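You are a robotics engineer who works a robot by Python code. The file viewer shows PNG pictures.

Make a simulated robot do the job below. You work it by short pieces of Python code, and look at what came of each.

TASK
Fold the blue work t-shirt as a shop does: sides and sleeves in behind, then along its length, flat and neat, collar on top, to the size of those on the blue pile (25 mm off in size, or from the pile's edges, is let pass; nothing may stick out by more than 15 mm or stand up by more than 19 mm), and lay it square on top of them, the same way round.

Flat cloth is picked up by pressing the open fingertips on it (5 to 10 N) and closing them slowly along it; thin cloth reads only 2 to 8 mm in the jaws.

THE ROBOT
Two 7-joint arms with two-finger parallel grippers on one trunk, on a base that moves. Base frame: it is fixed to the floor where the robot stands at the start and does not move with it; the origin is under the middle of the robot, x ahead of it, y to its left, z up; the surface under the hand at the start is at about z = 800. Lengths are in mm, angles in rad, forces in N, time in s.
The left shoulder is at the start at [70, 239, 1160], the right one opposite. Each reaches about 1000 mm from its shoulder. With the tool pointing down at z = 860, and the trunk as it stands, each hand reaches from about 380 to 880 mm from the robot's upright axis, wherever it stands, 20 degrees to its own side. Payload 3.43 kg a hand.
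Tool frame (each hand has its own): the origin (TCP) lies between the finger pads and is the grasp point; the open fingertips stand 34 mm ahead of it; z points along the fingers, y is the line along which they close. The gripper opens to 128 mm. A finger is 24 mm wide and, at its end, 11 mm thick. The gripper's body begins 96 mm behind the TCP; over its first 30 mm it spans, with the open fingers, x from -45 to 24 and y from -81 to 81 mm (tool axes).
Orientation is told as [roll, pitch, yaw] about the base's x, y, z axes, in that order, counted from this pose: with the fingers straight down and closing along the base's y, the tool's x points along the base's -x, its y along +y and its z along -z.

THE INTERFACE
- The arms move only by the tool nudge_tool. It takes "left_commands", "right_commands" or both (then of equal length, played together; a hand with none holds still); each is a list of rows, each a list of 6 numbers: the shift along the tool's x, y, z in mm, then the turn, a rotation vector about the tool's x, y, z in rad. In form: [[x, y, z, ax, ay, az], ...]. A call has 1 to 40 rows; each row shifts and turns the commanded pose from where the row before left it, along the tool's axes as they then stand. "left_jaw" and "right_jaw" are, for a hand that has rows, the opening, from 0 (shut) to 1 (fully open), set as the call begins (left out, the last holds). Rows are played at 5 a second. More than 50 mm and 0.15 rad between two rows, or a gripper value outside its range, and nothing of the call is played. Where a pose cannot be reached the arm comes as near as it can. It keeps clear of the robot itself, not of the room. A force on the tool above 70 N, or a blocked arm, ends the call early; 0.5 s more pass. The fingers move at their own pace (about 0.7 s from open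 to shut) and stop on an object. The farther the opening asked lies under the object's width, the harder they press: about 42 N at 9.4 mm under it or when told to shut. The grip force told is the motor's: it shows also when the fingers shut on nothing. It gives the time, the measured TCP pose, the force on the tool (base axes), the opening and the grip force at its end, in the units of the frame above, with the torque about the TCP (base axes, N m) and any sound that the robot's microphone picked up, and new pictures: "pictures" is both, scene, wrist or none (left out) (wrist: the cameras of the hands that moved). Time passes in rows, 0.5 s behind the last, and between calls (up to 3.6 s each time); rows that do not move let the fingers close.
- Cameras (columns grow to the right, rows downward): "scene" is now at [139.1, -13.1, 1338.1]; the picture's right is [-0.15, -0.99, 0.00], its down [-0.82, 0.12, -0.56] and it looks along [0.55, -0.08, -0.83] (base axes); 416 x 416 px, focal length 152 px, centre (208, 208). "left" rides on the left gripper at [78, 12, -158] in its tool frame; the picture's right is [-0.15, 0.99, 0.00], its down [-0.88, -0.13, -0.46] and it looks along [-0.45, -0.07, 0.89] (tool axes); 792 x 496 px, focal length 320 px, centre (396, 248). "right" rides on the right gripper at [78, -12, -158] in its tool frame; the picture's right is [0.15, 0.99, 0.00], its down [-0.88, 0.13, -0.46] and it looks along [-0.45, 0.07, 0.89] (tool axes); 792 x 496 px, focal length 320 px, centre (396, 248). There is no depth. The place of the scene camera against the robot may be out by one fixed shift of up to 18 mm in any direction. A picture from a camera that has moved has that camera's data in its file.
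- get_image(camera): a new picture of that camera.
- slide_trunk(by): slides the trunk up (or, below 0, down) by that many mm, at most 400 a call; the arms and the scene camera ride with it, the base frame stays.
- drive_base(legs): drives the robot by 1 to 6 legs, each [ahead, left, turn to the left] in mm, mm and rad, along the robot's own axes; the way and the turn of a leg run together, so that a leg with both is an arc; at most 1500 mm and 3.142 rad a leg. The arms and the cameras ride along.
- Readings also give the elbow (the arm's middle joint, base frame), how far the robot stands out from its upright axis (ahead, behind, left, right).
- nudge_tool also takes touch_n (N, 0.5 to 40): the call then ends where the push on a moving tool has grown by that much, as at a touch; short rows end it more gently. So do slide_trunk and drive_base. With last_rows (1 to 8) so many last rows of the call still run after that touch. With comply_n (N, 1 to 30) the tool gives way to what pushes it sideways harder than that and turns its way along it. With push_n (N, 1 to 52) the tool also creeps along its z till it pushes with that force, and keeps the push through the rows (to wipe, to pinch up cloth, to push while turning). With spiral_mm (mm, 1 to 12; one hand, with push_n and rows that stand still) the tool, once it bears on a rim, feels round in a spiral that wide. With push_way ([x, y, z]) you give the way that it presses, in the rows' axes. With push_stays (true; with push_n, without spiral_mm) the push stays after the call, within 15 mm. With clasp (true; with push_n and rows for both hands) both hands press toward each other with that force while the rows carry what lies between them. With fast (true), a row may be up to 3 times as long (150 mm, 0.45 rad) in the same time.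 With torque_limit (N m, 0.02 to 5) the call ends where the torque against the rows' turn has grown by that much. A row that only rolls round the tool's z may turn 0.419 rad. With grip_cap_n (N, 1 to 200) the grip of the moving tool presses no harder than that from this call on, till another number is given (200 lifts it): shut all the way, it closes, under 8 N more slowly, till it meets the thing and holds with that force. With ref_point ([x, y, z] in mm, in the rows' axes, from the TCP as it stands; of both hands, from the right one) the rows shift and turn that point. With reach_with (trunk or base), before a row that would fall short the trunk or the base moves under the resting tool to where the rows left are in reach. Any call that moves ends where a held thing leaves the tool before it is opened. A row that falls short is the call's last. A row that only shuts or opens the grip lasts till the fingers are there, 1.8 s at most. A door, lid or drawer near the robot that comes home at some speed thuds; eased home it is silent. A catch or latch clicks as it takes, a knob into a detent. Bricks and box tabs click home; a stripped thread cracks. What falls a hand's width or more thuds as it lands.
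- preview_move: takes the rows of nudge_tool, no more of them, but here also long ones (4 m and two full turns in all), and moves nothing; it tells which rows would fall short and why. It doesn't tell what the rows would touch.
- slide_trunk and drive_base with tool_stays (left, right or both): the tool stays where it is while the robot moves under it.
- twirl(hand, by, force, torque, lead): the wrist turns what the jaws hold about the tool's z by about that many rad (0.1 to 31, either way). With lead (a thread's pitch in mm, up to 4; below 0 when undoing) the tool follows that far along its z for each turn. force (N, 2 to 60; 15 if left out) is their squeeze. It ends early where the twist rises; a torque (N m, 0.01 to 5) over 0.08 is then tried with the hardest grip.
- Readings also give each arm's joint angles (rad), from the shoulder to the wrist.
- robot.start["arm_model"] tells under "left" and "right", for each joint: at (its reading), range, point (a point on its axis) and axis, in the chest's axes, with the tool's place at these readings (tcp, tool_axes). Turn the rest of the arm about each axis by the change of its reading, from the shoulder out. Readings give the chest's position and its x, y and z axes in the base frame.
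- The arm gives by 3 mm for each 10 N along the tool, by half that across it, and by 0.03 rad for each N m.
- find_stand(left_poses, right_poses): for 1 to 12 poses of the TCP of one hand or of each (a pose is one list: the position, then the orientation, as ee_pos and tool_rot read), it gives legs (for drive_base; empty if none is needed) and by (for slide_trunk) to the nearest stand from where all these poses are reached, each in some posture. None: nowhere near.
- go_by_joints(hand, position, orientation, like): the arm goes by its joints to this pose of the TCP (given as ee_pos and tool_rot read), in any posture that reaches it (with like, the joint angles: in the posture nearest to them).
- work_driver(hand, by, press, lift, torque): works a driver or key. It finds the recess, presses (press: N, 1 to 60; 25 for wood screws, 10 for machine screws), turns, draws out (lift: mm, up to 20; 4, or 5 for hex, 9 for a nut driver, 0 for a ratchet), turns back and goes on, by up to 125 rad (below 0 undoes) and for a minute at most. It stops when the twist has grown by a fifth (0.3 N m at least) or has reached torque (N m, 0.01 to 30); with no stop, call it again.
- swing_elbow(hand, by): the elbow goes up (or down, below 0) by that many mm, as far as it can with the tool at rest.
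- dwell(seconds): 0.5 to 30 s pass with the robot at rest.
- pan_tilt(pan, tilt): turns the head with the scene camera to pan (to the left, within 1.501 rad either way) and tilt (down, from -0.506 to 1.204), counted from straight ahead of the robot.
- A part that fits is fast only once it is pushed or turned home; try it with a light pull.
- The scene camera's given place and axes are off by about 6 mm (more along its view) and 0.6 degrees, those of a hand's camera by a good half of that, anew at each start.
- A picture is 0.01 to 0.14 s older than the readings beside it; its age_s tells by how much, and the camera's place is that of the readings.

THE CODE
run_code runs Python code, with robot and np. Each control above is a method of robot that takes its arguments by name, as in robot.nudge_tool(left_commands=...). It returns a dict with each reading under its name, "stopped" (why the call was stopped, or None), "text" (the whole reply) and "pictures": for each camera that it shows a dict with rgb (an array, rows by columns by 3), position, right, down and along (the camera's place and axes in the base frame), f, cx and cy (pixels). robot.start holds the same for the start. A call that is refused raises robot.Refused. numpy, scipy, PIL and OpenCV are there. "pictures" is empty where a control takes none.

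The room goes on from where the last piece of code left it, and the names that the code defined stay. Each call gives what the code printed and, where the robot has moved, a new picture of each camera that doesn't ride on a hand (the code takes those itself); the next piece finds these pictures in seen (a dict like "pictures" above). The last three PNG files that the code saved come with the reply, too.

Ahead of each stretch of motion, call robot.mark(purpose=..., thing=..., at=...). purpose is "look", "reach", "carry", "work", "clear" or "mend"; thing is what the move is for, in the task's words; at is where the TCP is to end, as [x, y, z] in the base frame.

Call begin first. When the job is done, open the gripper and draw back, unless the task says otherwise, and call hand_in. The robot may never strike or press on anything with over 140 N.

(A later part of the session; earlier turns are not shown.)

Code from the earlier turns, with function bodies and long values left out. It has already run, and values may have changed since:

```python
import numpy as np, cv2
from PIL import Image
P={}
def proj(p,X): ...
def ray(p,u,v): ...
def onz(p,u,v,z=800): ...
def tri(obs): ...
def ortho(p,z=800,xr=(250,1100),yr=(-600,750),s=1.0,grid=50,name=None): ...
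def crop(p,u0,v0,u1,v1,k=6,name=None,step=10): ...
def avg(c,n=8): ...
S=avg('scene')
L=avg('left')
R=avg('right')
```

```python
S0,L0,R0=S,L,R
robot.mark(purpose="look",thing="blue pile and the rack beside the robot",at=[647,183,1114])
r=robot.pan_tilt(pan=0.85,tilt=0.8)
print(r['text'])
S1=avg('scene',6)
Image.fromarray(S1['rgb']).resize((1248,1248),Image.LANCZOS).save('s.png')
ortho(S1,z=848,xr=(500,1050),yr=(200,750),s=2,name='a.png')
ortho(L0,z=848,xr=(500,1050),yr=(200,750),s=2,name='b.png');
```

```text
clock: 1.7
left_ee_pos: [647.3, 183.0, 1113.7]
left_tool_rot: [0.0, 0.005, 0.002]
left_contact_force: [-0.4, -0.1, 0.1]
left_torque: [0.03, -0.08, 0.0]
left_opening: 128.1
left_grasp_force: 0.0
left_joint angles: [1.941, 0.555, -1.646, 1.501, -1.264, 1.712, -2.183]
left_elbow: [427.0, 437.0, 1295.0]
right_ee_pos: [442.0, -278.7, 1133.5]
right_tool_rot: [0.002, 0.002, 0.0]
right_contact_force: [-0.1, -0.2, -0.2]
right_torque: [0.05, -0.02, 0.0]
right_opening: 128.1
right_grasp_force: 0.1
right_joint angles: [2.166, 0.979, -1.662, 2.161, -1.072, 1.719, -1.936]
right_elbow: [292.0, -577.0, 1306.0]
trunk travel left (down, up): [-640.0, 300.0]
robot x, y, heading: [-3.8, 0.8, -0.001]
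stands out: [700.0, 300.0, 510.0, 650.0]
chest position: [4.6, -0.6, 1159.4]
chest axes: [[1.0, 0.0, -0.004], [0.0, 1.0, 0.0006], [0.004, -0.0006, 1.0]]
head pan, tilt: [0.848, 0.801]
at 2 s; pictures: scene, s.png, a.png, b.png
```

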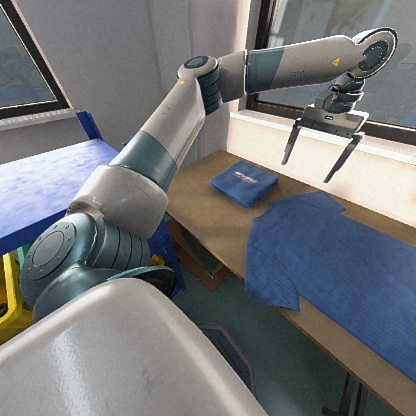

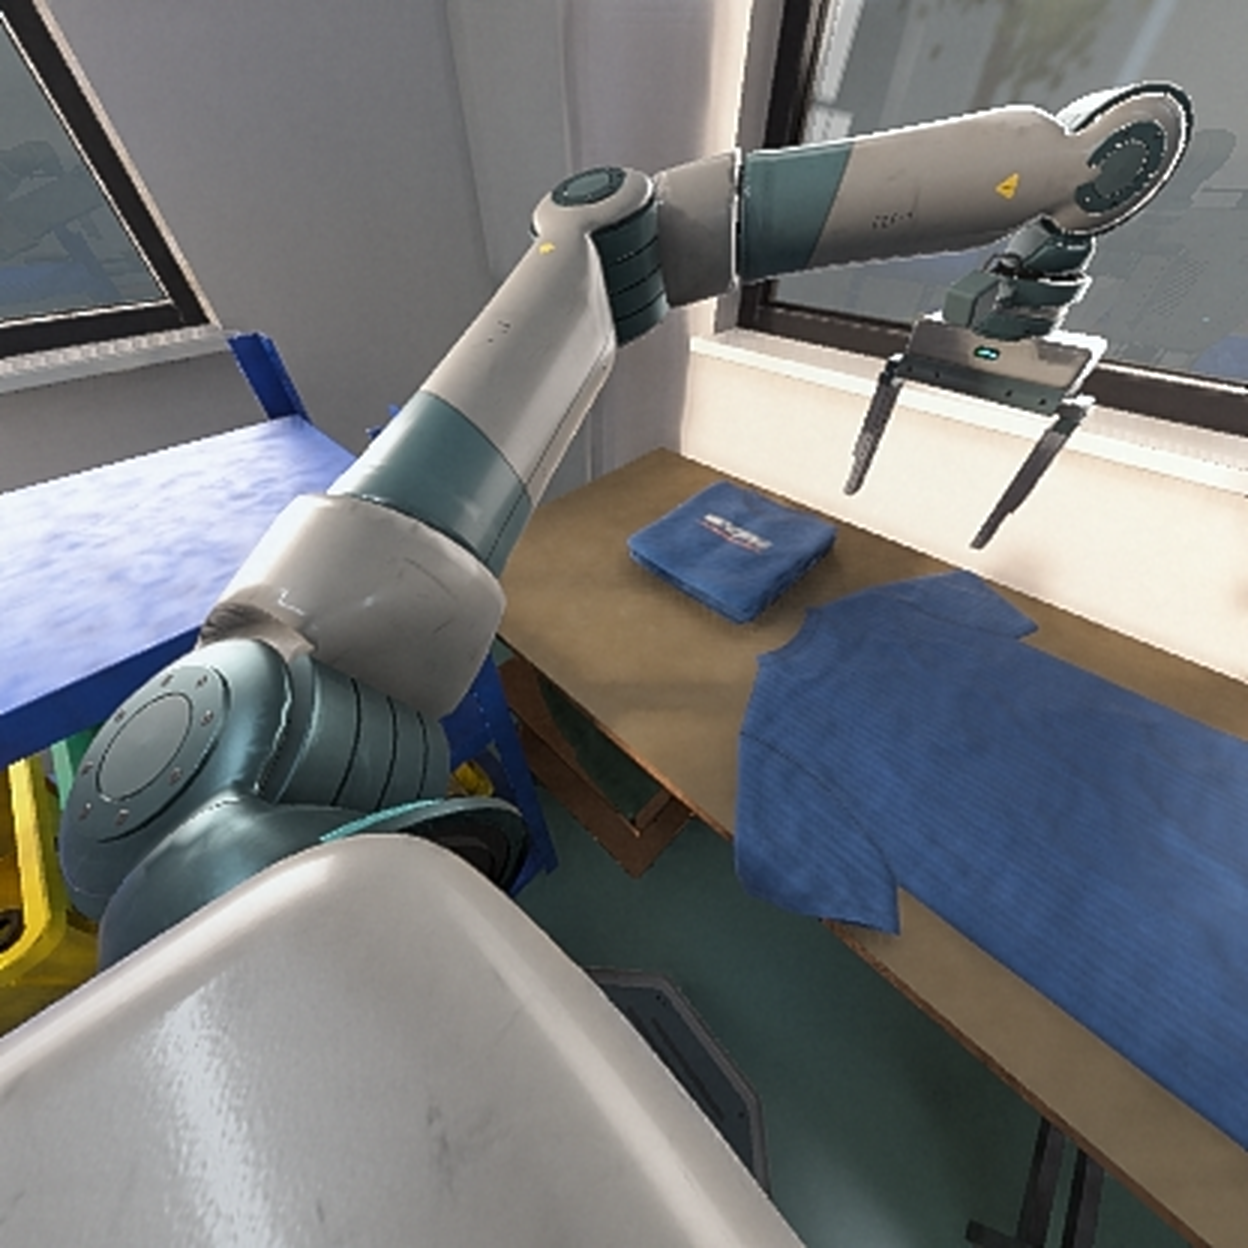

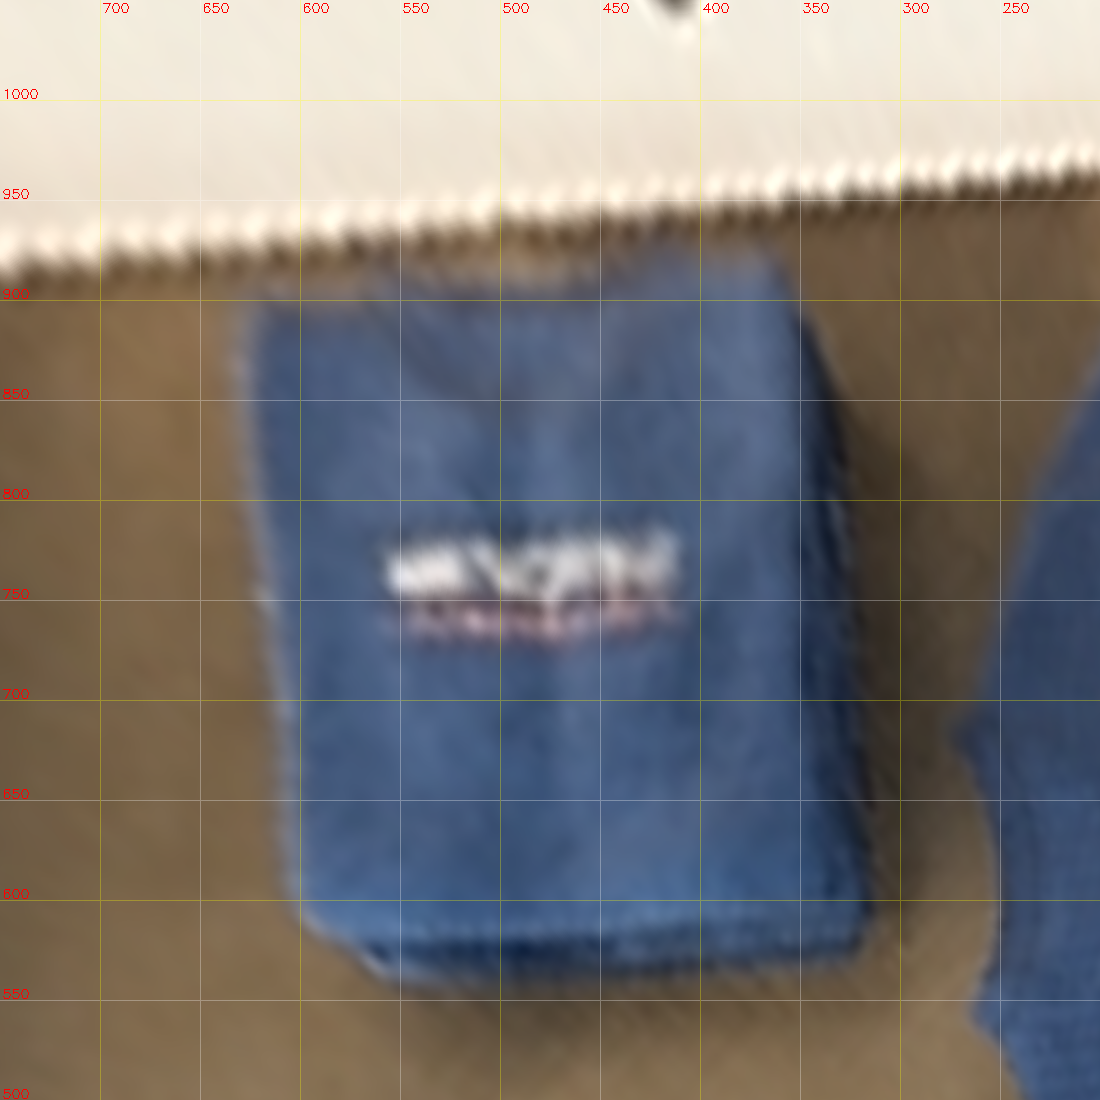

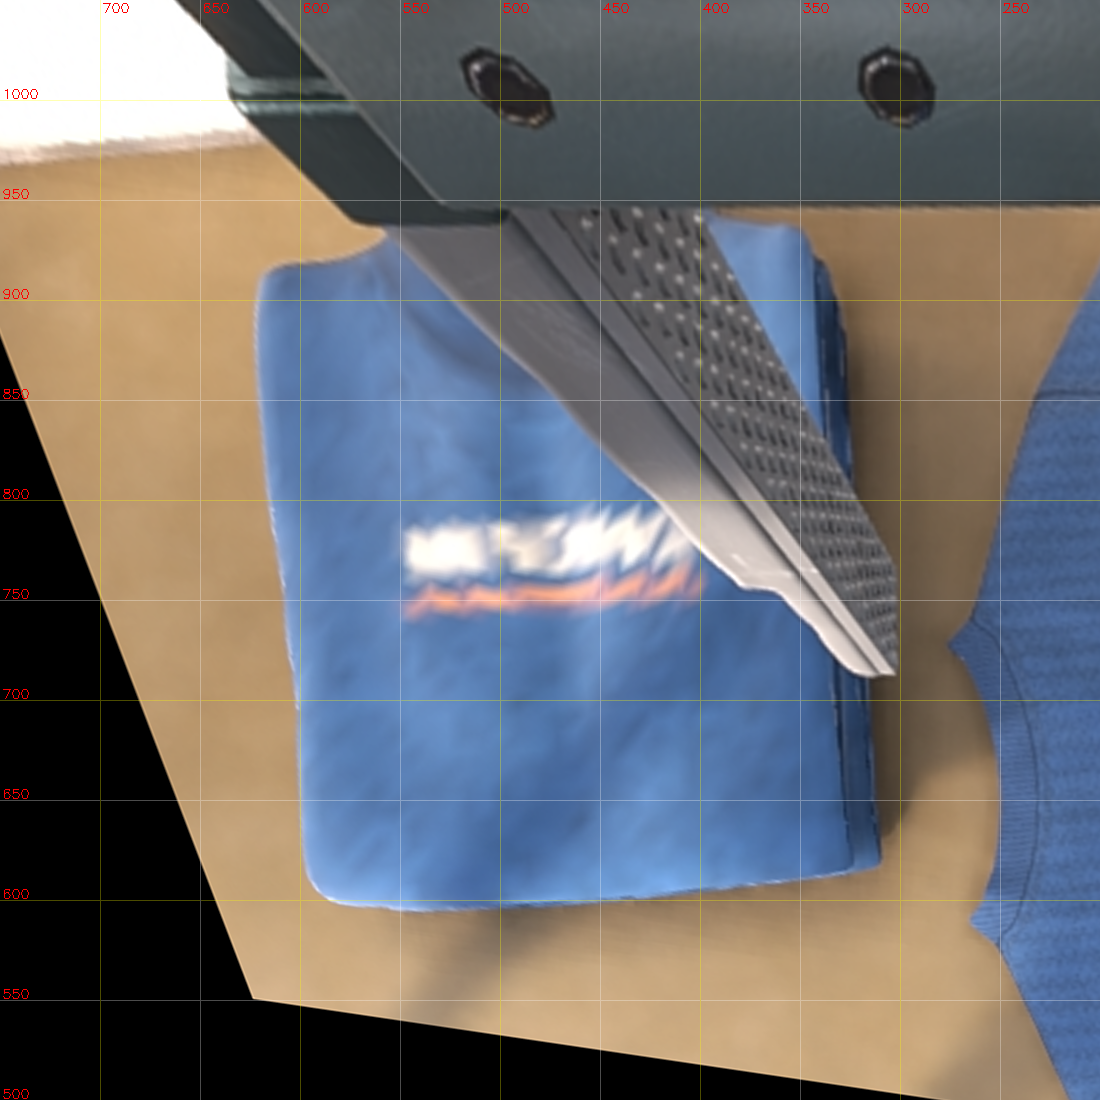

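```python
def onplane(p,u,v,n,c):
    d=ray(p,u,v);n=np.array(n,float);t=(c-n@p['position'])/(n@d);return p['position']+t*d
print(S1['position'])
print('foot',onz(S1,555/3,868/3,15))
for uv in [(395,408),(372,432),(198,630),(0,715),(500,660)]:
    print(uv,onplane(S1,uv[0]/3,uv[1]/3,[0,1,0],490).round())
for uv in [(265,335),(300,415)]:
    print(uv,onplane(S1,uv[0]/3,uv[1]/3,[1,0,0],225).round())
print('table far edge L',onz(L0,1584/2,598/2),onz(L0,1375/2,636/2))
print('table far edge R',onz(R0,1584/2,889/2),onz(R0,1400/2,883/2))
print('table far edge S',onz(S0,62/3,468/3),onz(S0,770/3,378/3), onz(S1,660/3,448/3))
print('table near edge R',onz(R0,425/2,171/2),onz(R0,1584/2,253/2))
# wall corner in S1
for uv in [(680,450),(692,345),(692,337),(720,330)]:
    print(uv,ray(S1,uv[0]/3,uv[1]/3).round(3))
pts={'hemN':[(R0,579/2,300/2),(S0,873/3,608/3)],
'armpitN':[(R0,1123/2,337/2),(S0,597/3,664/3)],
'slvNlow':[(R0,1118/2,272/2),(S0,614/3,692/3)],
'shN':[(R0,1390/2,407/2),(S0,420/3,674/3)],
'armpitF':[(L0,655/2,643/2),(S0,547/3,446/3)],
'shF':[(L0,892/2,565/2)],
'hemF':[(S0,750/3,420/3)],
'slvFlow':[(S0,551/3,428/3),(S1,1038/3,630/3)],
'slvFtip':[(S0,484/3,414/3),(S1,968/3,571/3)],
'collarN':[(L0,913/2,189/2),(R0,1382/2,551/2),(S0,384/3,601/3)],
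'collarF':[(L0,940/2,405/2),(S0,389/3,530/3)]}
for k,o in pts.items():
    print(k,[onz(*a,z=803)[:2].round() for a in o], tri(o)[0].round() if len(o)>1 else '')
ortho(R0,z=803,xr=(280,680),yr=(-150,350),s=2.5,name='a.png')
ortho(S1,z=803,name='b.png')
crop(S1,230,230,320,330,12,'c.png');
```

```text
[ 119.7   72.2 1354.1]
foot [230.36154063 484.99107509  15.        ]
(395, 408) [ 236.  490. 1207.]
(372, 432) [ 212.  490. 1194.]
(198, 630) [  29.  490. 1086.]
(0, 715) [ -90.  490. 1084.]
(500, 660) [257. 490. 865.]
(265, 335) [ 225.  925. 1183.]
(300, 415) [ 225.  973. 1063.]
table far edge L [1011.94232914  848.74271811  800.        ] [1029.98340025  674.39904281  800.        ]
table far edge R [1017.2464863  814.3091384  800.       ] [1039.33925303  577.85324397  800.        ]
table far edge S [991.52051185 908.12963394 800.        ] [1104.28509654 -483.29814714  800.        ] [978.1621151  903.02305921 800.        ]
table near edge R [ 402.99885543 -536.97601072  800.        ] [334.91597942 285.15444021 800.        ]
(680, 450) [ 0.679  0.6   -0.423]
(692, 345) [ 0.729  0.637 -0.251]
(692, 337) [ 0.73   0.64  -0.238]
(720, 330) [ 0.764  0.605 -0.226]
hemN [array([ 474., -432.]), array([ 471., -426.])] [ 477. -434.  793.]
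armpitN [array([441., -23.]), array([438., -21.])] [441. -21. 797.]
slvNlow [array([396., -45.]), array([394., -38.])] [398. -39. 792.]
shN [array([463., 209.]), array([457., 211.])] [463. 216. 795.]
armpitF [array([939.,  11.]), array([924.,  20.])] [934.  17. 802.]
shF [array([885., 236.])] 
hemF [array([ 950., -389.])] 
slvFlow [array([981.,  10.]), array([971.,  10.])] [973.  10. 805.]
slvFtip [array([1050.,  142.]), array([1045.,  148.])] [1112.  153.  765.]
collarN [array([592., 272.]), array([590., 279.]), array([587., 275.])] [589. 274. 804.]
collarF [array([745., 283.]), array([736., 288.])] [745. 288. 796.]
at 2 s; pictures: a.png, b.png, c.png
```

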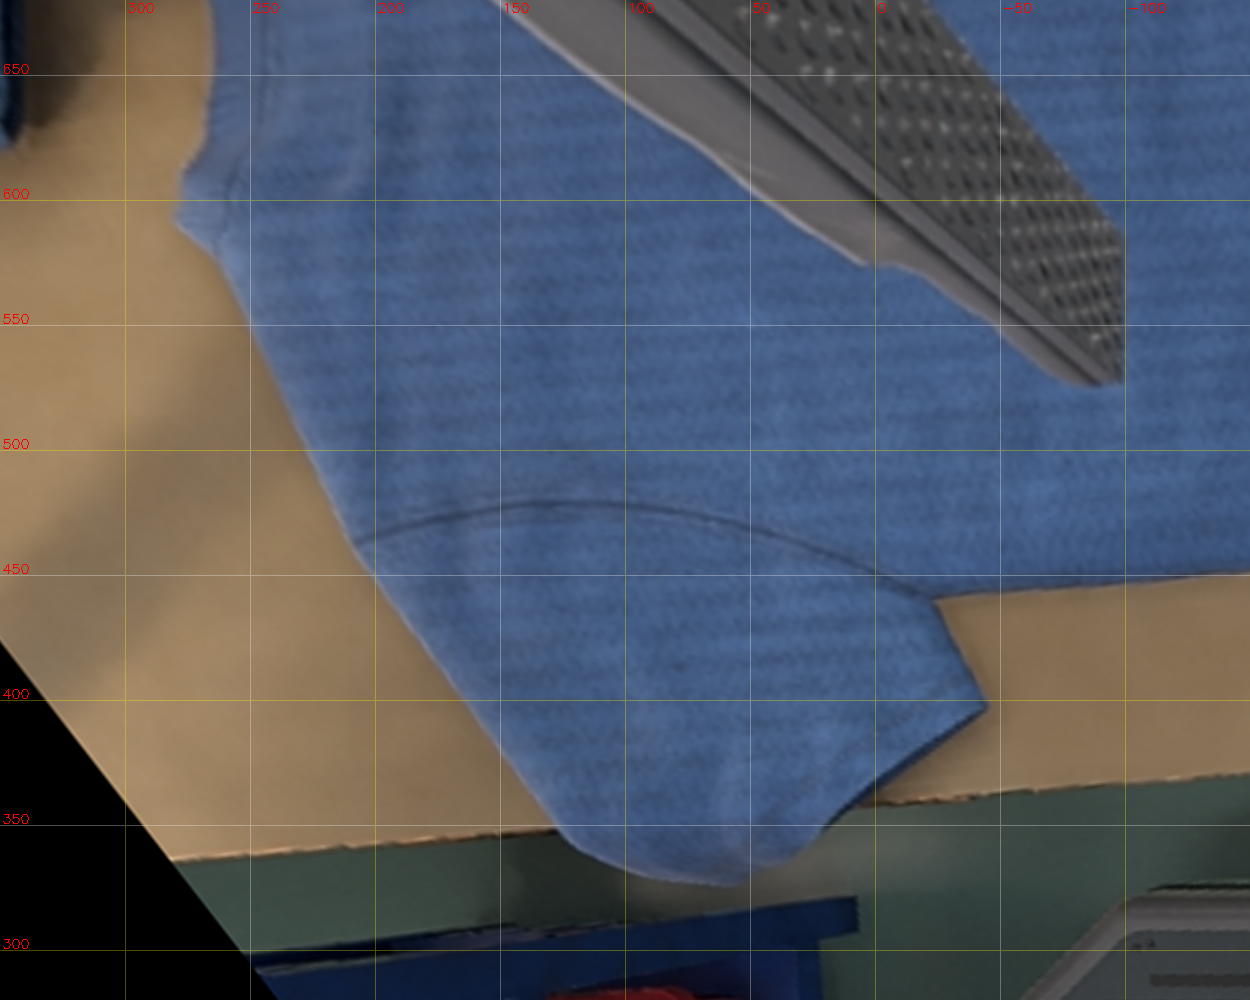

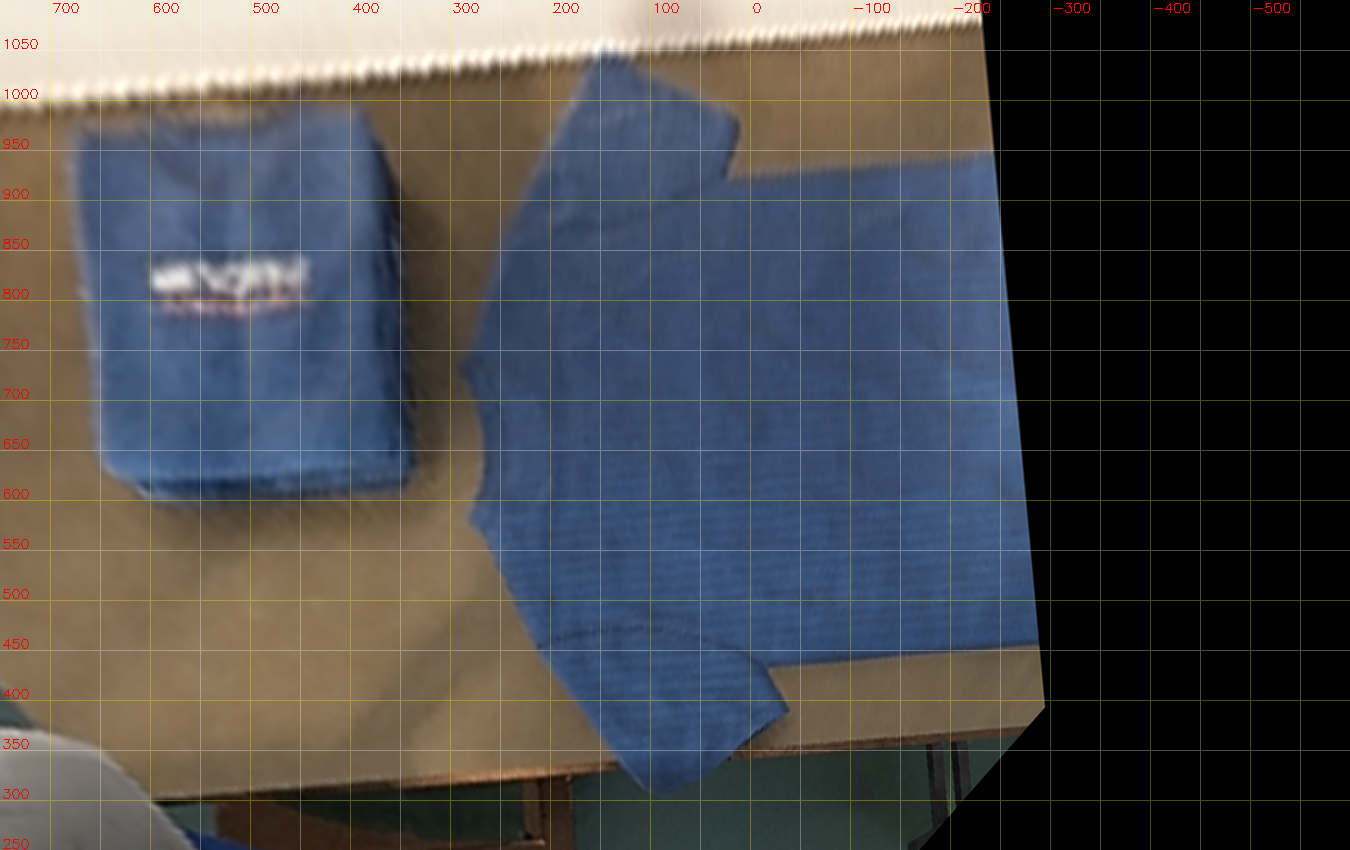

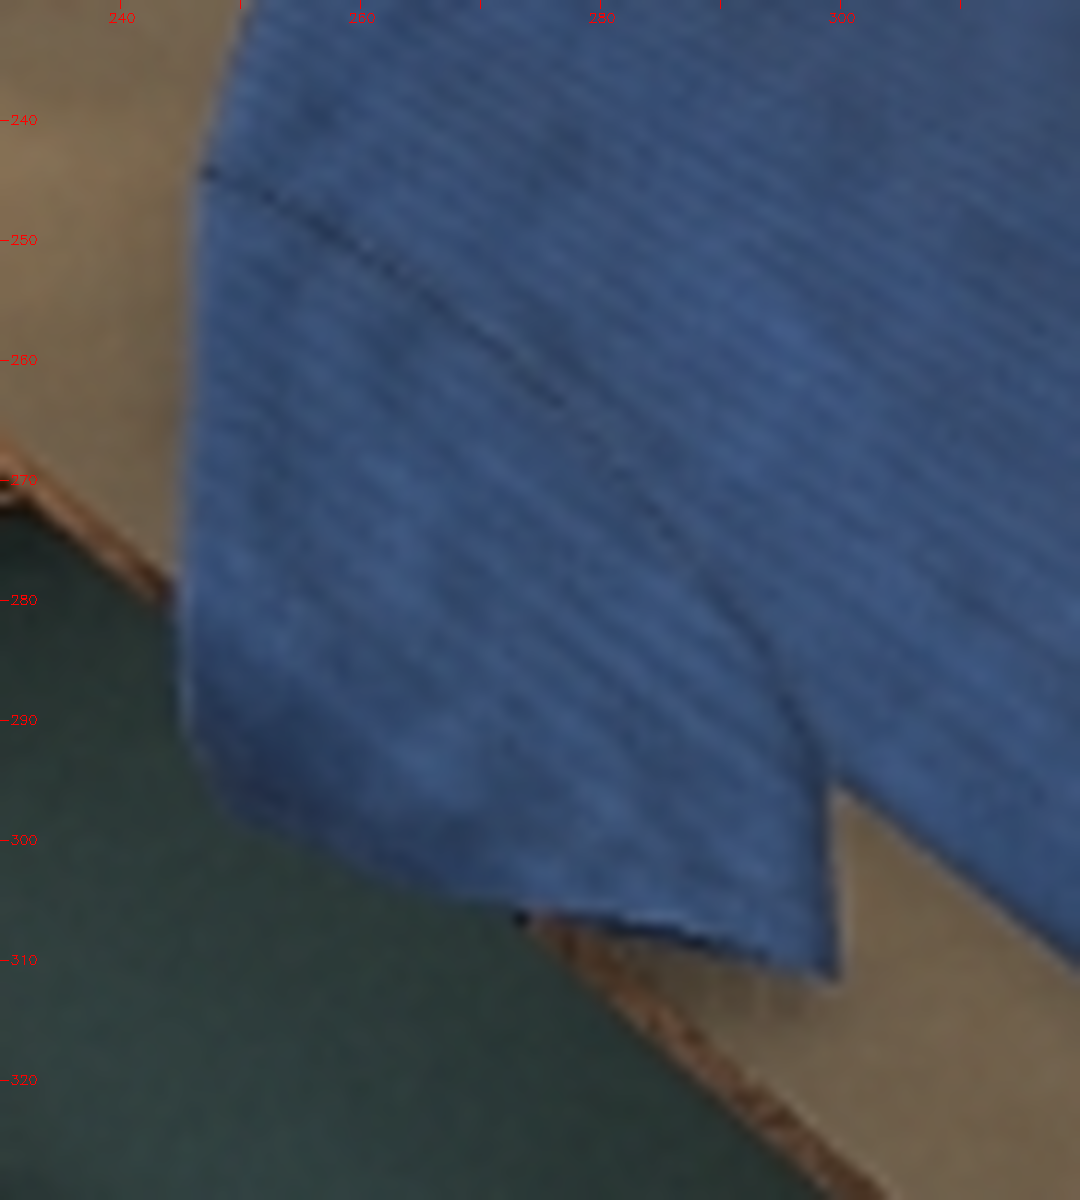

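```python
from scipy.spatial.transform import Rotation as Rot, Slerp
from scipy.optimize import least_squares
RT0=np.diag([-1.,1,-1])
def Rm(rpy): return Rot.from_euler('xyz',rpy).as_matrix()@RT0
def rpy(Rr): return Rot.from_matrix(Rr@RT0).as_euler('xyz')
ST={'r':r}
def cur(h):
    r=ST['r']; return np.array(r[h+'_ee_pos'],float),Rm(r[h+'_tool_rot'])
def tip(h):
    p,Rr=cur(h); return p+34*Rr[:,2]
def tcp(t,Rr): return np.array(t,float)-34*Rr[:,2]
def rows_from(start,poses):
    p,Rr=start;out=[]
    for q,Q in poses:
        out.append(list(Rr.T@(q-p))+list(Rot.from_matrix(Rr.T@Q).as_rotvec()));p,Rr=q,Q
    return [[float(a) for a in x] for x in out]
def show(r,keys=('ee_pos','tool_rot','contact_force','opening','grasp_force','elbow')):
    print('t',r['clock'],'stopped:',r['stopped'],'base',r['robot x, y, heading'],'chest z',r['chest position'][2])
    for h in('left','right'):
        print(' ',h,{k:r[h+'_'+k] for k in keys},'tip',tip(h).round(1))
    extra=[l for l in r['text'].split('\n') if not any(l.startswith(k) for k in ('clock','left_','right_','trunk travel','robot x','stands out','chest','head pan'))]
    if extra: print(' ',extra)
def do(f,**k):
    r=f(**k); ST['r']=r; show(r); return r
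def ease(n):
    t=np.arange(1,n+1)/n
    return 0.6*(t*t*(3-2*t))+0.4*t
def spline(start,way,n,ez=True):
    # way: list of (tip,R); smooth path through them in fingertip space
    from scipy.interpolate import PchipInterpolator
    p,Rr=start; T=np.array([p+34*Rr[:,2]]+[np.array(w[0],float) for w in way]); Rs=Rot.from_matrix(np.array([Rr]+[w[1] for w in way]))
    d=np.linalg.norm(np.diff(T,axis=0),axis=1); a=(Rs[:-1].inv()*Rs[1:]).magnitude()
    s=np.r_[0,np.cumsum(np.maximum(np.maximum(d,a*300),1e-3))]; s/=s[-1]
    f=PchipInterpolator(s,T); sl=Slerp(s,Rs); out=[]
    for t in (ease(n) if ez else np.arange(1,n+1)/n):
        t=min(t,1); Q=sl(t).as_matrix(); out.append((tcp(f(t),Q),Q))
    return out
def chk(rows):
    a=np.array(rows);return round(np.linalg.norm(a[:,:3],axis=1).max(),1),round(np.linalg.norm(a[:,3:],axis=1).max(),3)
AM=robot.start['arm_model']
def fk(h,q):
    m=AM[h];Rr=np.eye(3);t=np.zeros(3);pts=[]
    for i in range(7):
        pt=np.array(m['point'][i]);ax=np.array(m['axis'][i]);ax=ax/np.linalg.norm(ax)
        pts.append(Rr@pt+t)
        Q=Rot.from_rotvec(ax*(q[i]-m['at'][i])).as_matrix()
        t=t+Rr@(pt-Q@pt);Rr=Rr@Q
    return Rr@np.array(m['tcp'])+t,Rr@np.array(m['tool_axes']).T,pts
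def ik(h,p,Q,base,q0=None):
    # base: x,y,heading,chest z
    B=Rot.from_euler('z',base[2]).as_matrix();o=np.array([base[0],base[1],base[3]])+B@[8,0,0]
    pl=B.T@(p-o);Ql=B.T@Q;m=AM[h];q0=np.array(m['at'] if q0 is None else q0);rg=np.array(m['range'])
    def f(q):
        a,b,_=fk(h,q);return np.r_[a-pl,300*Rot.from_matrix(b.T@Ql).as_rotvec(),2*(q-q0)]
    s=least_squares(f,np.clip(q0,rg[:,0]+.06,rg[:,1]-.06),bounds=(rg[:,0]+.05,rg[:,1]-.05))
    return s.x,np.linalg.norm(s.fun[:6]),B@fk(h,s.x)[2][3]+o
# shirt frame
TH=np.radians(4.5);O=np.array([667.,279]);U=np.array([np.sin(TH),-np.cos(TH)]);V=np.array([np.cos(TH),np.sin(TH)])
def W(u,v,z): return np.r_[O+u*U+v*V,z]
def UV(p): d=np.array(p[:2])-O; return np.array([d@U,d@V])
def Rp(deg,yaw=0,roll=0): return Rm([np.radians(roll),np.radians(deg),TH+np.radians(yaw)])
for pk,pe in [(-15,35),(0,25)]:
    wl=[(W(194,-300,900),Rp(pk)),(W(194,-300,805),Rp(pk)),(W(194,-142,925),Rp(10)),(W(194,10,825),Rp(pe))]
    wr=[(W(665,-228,900),Rp(pk)),(W(665,-228,805),Rp(pk)),(W(665,-142,870),Rp(10)),(W(665,-58,825),Rp(pe))]
    f=lambda h,w: rows_from(cur(h),[(tcp(*a),a[1]) for a in w])
    print(robot.preview_move(left_commands=f('left',wl),right_commands=f('right',wr))['text'])
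    for base in [(-4,0,0,1160),(60,-100,0,1160),(150,-110,0.08,1160)]:
        for h,w in(('left',wl),('right',wr)):
            q=None;o=[]
            for a in w:
                q,e,el=ik(h,tcp(*a),a[1],base,q);o.append((round(e),el.round().tolist()))
            print(base,h,o)
```

```text
left hand would fall short: row 1, 2, 4 (row 1: joint 4 at its end (1 is at the shoulder); short by 13.0 mm and 0.017 rad; no clear posture reaches the last pose from here; it does with the base 100.0 mm ahead and 0.0 to the left; it does with the tool turned by [0.035, -0.524, 0.0] rad about the base axes; with reach_with the robot looks for a place from which the rows are in reach)
right hand would fall short: row 4 (row 4: joint 7 at its end (1 is at the shoulder); short by 14.0 mm and 0.052 rad; another posture of the arm reaches the last pose; with reach_with the robot looks for a place from which the rows are in reach)
(-4, 0, 0, 1160) left [(18, [486.0, 343.0, 1190.0]), (7, [483.0, 345.0, 1108.0]), (0, [471.0, 393.0, 1148.0]), (25, [488.0, 165.0, 1101.0])]
(-4, 0, 0, 1160) right [(0, [189.0, -651.0, 1186.0]), (0, [204.0, -647.0, 1162.0]), (0, [342.0, -569.0, 1194.0]), (25, [460.0, -411.0, 1112.0])]
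(60, -100, 0, 1160) left [(102, [520.0, 327.0, 1178.0]), (89, [509.0, 329.0, 1074.0]), (0, [479.0, 396.0, 1150.0]), (0, [544.0, 244.0, 1086.0])]
(60, -100, 0, 1160) right [(24, [320.0, -724.0, 1195.0]), (13, [330.0, -721.0, 1147.0]), (0, [421.0, -658.0, 1180.0]), (0, [520.0, -522.0, 1124.0])]
(150, -110, 0.08, 1160) left [(152, [618.0, 247.0, 1175.0]), (136, [609.0, 239.0, 1062.0]), (0, [534.0, 411.0, 1160.0]), (0, [587.0, 313.0, 1080.0])]
(150, -110, 0.08, 1160) right [(107, [382.0, -748.0, 1178.0]), (95, [389.0, -745.0, 1136.0]), (0, [484.0, -697.0, 1173.0]), (0, [581.0, -605.0, 1131.0])]
every row is in reach
(-4, 0, 0, 1160) left [(0, [470.0, 386.0, 1210.0]), (0, [474.0, 382.0, 1137.0]), (0, [469.0, 395.0, 1185.0]), (0, [496.0, 224.0, 1111.0])]
(-4, 0, 0, 1160) right [(0, [244.0, -629.0, 1201.0]), (0, [257.0, -625.0, 1171.0]), (0, [343.0, -568.0, 1198.0]), (0, [450.0, -437.0, 1146.0])]
(60, -100, 0, 1160) left [(52, [490.0, 377.0, 1191.0]), (42, [486.0, 379.0, 1101.0]), (0, [477.0, 397.0, 1174.0]), (0, [533.0, 291.0, 1109.0])]
(60, -100, 0, 1160) right [(0, [350.0, -707.0, 1209.0]), (0, [364.0, -701.0, 1166.0]), (0, [422.0, -656.0, 1195.0]), (0, [502.0, -560.0, 1153.0])]
(150, -110, 0.08, 1160) left [(106, [581.0, 342.0, 1170.0]), (93, [560.0, 350.0, 1052.0]), (0, [534.0, 410.0, 1153.0]), (0, [574.0, 341.0, 1090.0])]
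(150, -110, 0.08, 1160) right [(56, [428.0, -729.0, 1191.0]), (45, [438.0, -725.0, 1145.0]), (0, [485.0, -696.0, 1179.0]), (0, [562.0, -629.0, 1151.0])]
at 2 s; pictures: scene
```

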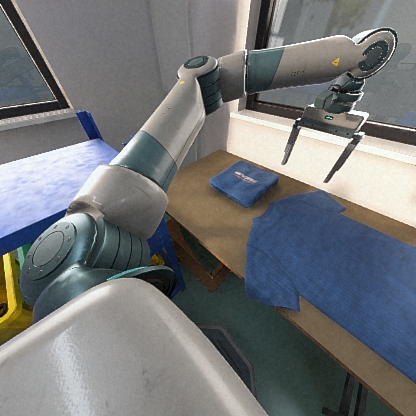

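```python
gl=(W(194,-306,850),Rp(-4)); gr=(W(662,-227,850),Rp(-15))
pl=spline(cur('left'),[(W(194,-285,930),Rp(-3)),gl],16); pr=spline(cur('right'),[(W(655,-230,930),Rp(-12)),gr],16)
a,b=rows_from(cur('left'),pl),rows_from(cur('right'),pr);print(chk(a),chk(b))
t=robot.preview_move(left_commands=a,right_commands=b)['text'];print(t)
if 'every row' in t:
    robot.mark(purpose="look",thing="blue work t-shirt",at=[647,183,1114])
    ST['r']=robot.pan_tilt(pan=-0.15,tilt=0.97)
    robot.mark(purpose="reach",thing="near sleeve and hem corner of the blue work t-shirt",at=list(W(194,-306,834)))
    r=do(robot.nudge_tool,left_commands=a,right_commands=b,left_jaw=0.36,right_jaw=0.36,pictures='wrist')
    L,R=avg('left',4),avg('right',4)
    Image.fromarray(np.vstack([L['rgb'],R['rgb']])).resize((1188,1488),Image.LANCZOS).save('w.png')
    ortho(L,z=803,xr=(280,600),yr=(-150,300),s=2.5,name='a.png');ortho(R,z=803,xr=(380,700),yr=(-600,-150),s=2.5,name='b.png')
```

```text
(np.float64(33.4), np.float64(0.01)) (np.float64(23.2), np.float64(0.025))
every row is in reach
t 8.0 stopped: None base [-3.8, 0.8, -0.001] chest z 1159.0
  left {'ee_pos': [374.4, 62.8, 883.5], 'tool_rot': [-0.002, -0.07, 0.073], 'contact_force': [0.2, 0.3, 0.0], 'opening': 46.4, 'grasp_force': 0.0, 'elbow': [478.0, 366.0, 1206.0]} tip [376.8  62.9 849.6]
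  right {'ee_pos': [483.2, -400.0, 884.4], 'tool_rot': [-0.005, -0.26, 0.08], 'contact_force': [0.0, 1.0, 0.1], 'opening': 46.4, 'grasp_force': 0.0, 'elbow': [195.0, -650.0, 1166.0]} tip [ 491.9 -399.5  851.5]
  ["left joints allow a turn about the tool's z of: [2.094, -4.014]", "right joints allow a turn about the tool's z of: [5.236, -0.698]"]
at 8 s; pictures: scene, w.png, a.png, b.png
```

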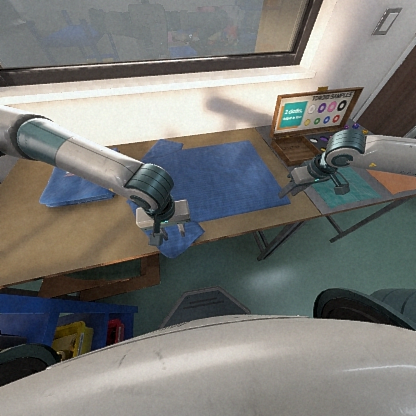

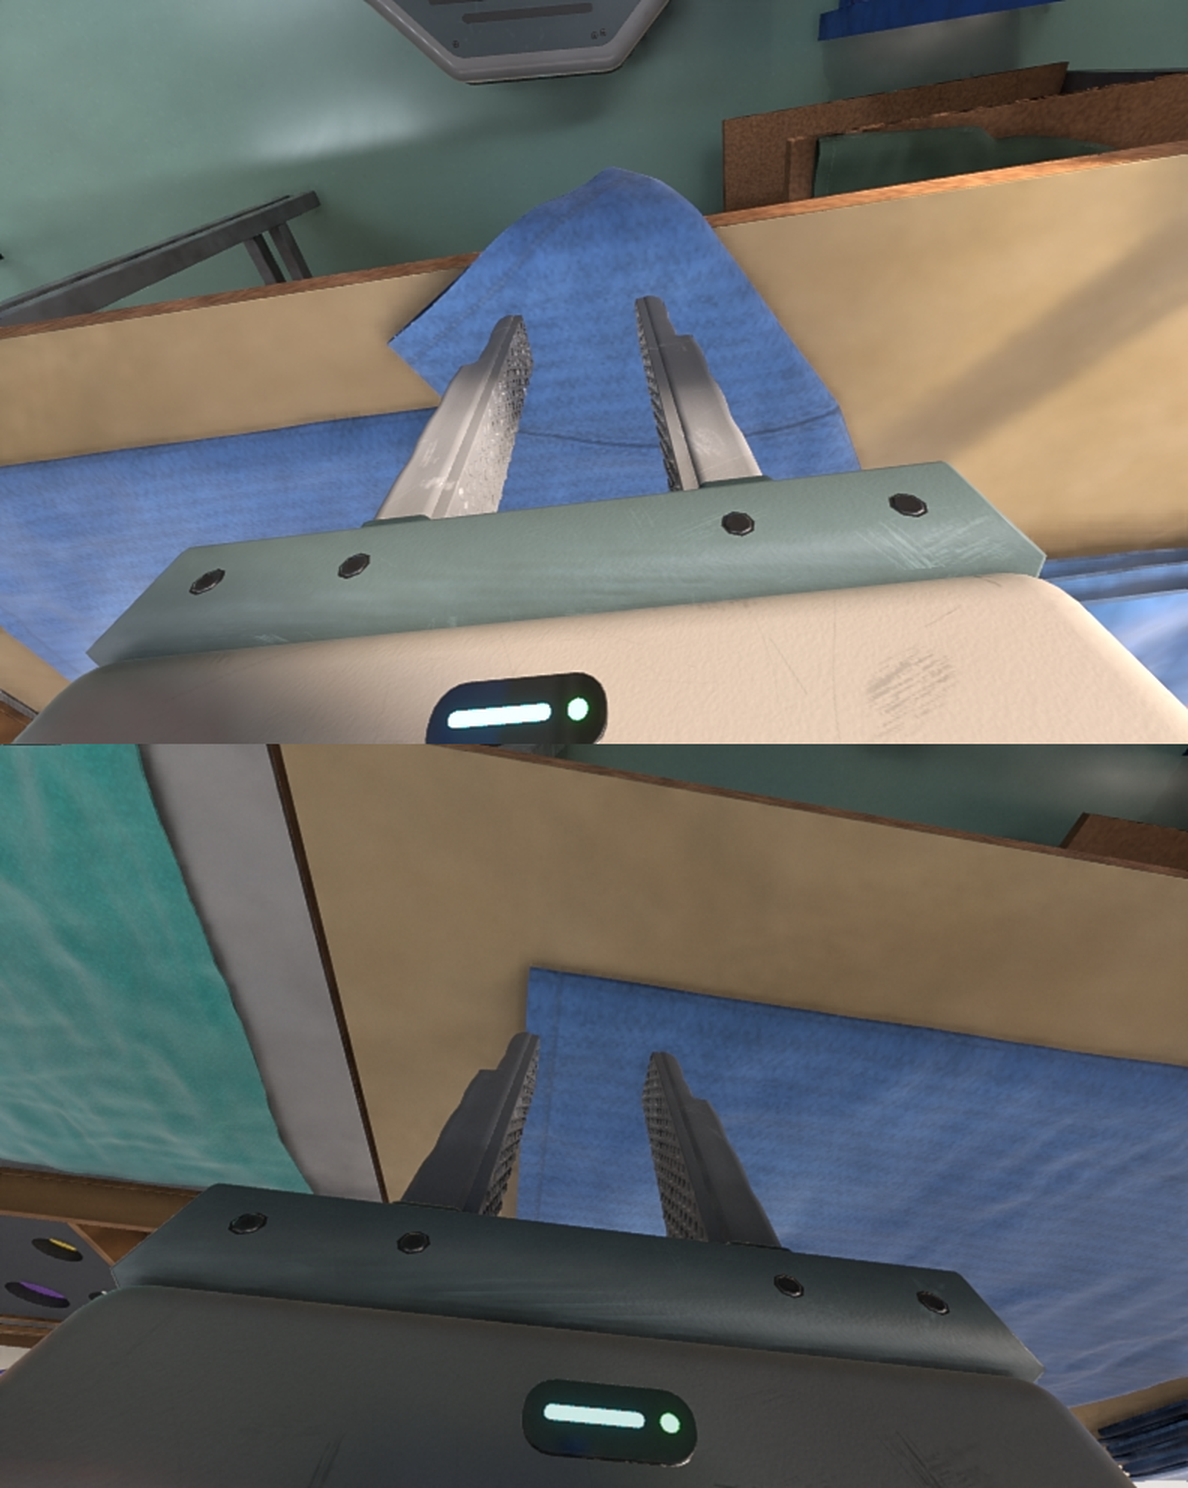

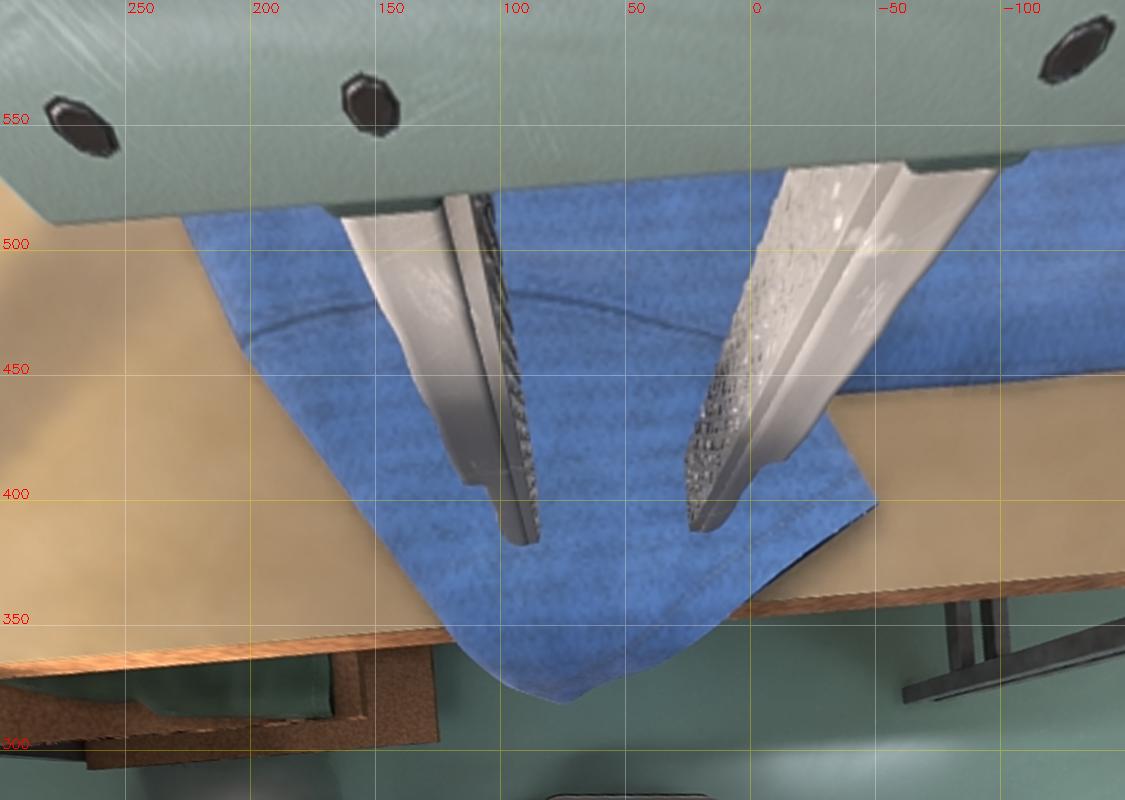

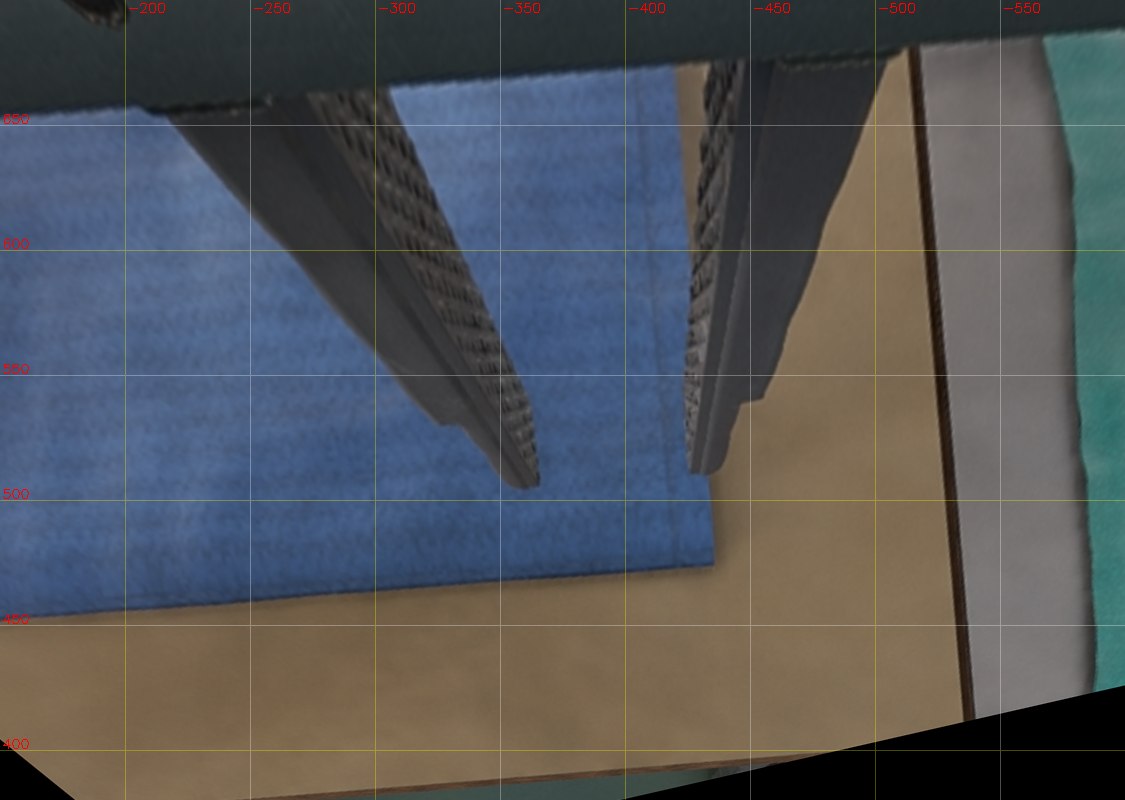

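```python
def go(wl=None,wr=None,n=8,ez=True,pre=True,**k):
    kw={}
    if wl: kw['left_commands']=rows_from(cur('left'),spline(cur('left'),wl,n,ez))
    if wr: kw['right_commands']=rows_from(cur('right'),spline(cur('right'),wr,n,ez))
    print({h:chk(v) for h,v in kw.items()})
    if pre:
        t=robot.preview_move(**kw)['text']
        if 'every row' not in t: print('NOT RUN:',t); return None
    return do(robot.nudge_tool,**kw,**k)
Z=lambda n:[[0.]*6 for i in range(n)]
def wrists(name='w.png',n=3):
    global L,R
    L,R=avg('left',n),avg('right',n)
    Image.fromarray(np.vstack([L['rgb'],R['rgb']])).resize((1188,1488),Image.LANCZOS).save(name)
def scene(name='s.png',n=6,box=None):
    global S
    S=avg('scene',n)
    if box: crop(S,*box,k=max(2,1300//(box[2]-box[0])),name=name)
    else: Image.fromarray(S['rgb']).resize((1248,1248),Image.LANCZOS).save(name)
L1,R1=L,R
print('box corner',tri([(L1,724/1.5,120/1.5),(S1,638/3,877/3)]),tri([(L1,724/1.5,120/1.5),(S0,481/3,848/3)]))
robot.mark(purpose="reach",thing="near sleeve and hem corner of the blue work t-shirt",at=list(W(194,-304,836)))
go([(W(194,-304,813),Rp(-4))],[(W(660,-226,815),Rp(-15))],n=4)
r=do(robot.nudge_tool,left_commands=Z(5),right_commands=Z(5),push_n=7)
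wrists()
```

```text
box corner (array([358.43557344, 295.8518604 , 125.50922298]), [array([1.9, 0.9]), array([0.2, 0.8])]) (array([354.65235456, 294.37621271, 134.50609519]), [array([ 2.3, -0.5]), array([ 0.8, -0.2])])
{'left_commands': (np.float64(11.2), np.float64(0.002)), 'right_commands': (np.float64(11.2), np.float64(0.002))}
t 9.4 stopped: None base [-3.8, 0.8, -0.001] chest z 1160.8
  left {'ee_pos': [376.2, 61.4, 847.6], 'tool_rot': [0.0, -0.07, 0.082], 'contact_force': [0.0, 0.1, -0.4], 'opening': 46.4, 'grasp_force': 0.1, 'elbow': [482.0, 361.0, 1179.0]} tip [378.6  61.6 813.7]
  right {'ee_pos': [484.6, -397.1, 847.5], 'tool_rot': [0.005, -0.262, 0.077], 'contact_force': [0.3, 0.7, 0.0], 'opening': 46.4, 'grasp_force': 0.1, 'elbow': [204.0, -648.0, 1160.0]} tip [ 493.4 -396.3  814.7]
  ["left joints allow a turn about the tool's z of: [2.094, -4.189]", "right joints allow a turn about the tool's z of: [5.236, -0.698]"]
t 11.0 stopped: None base [-3.8, 0.8, -0.001] chest z 1160.8
  left {'ee_pos': [377.2, 61.4, 836.9], 'tool_rot': [0.0, -0.07, 0.082], 'contact_force': [-0.3, 0.1, 0.9], 'opening': 46.4, 'grasp_force': 0.0, 'elbow': [482.0, 361.0, 1170.0]} tip [379.6  61.6 803. ]
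  right {'ee_pos': [487.0, -396.8, 838.3], 'tool_rot': [0.003, -0.262, 0.077], 'contact_force': [0.1, 0.9, 2.5], 'opening': 46.4, 'grasp_force': 0.1, 'elbow': [208.0, -646.0, 1157.0]} tip [ 495.8 -396.   805.5]
  ["left joints allow a turn about the tool's z of: [2.094, -4.189]", "right joints allow a turn about the tool's z of: [5.236, -0.873]"]
at 11 s; pictures: scene, w.png
```

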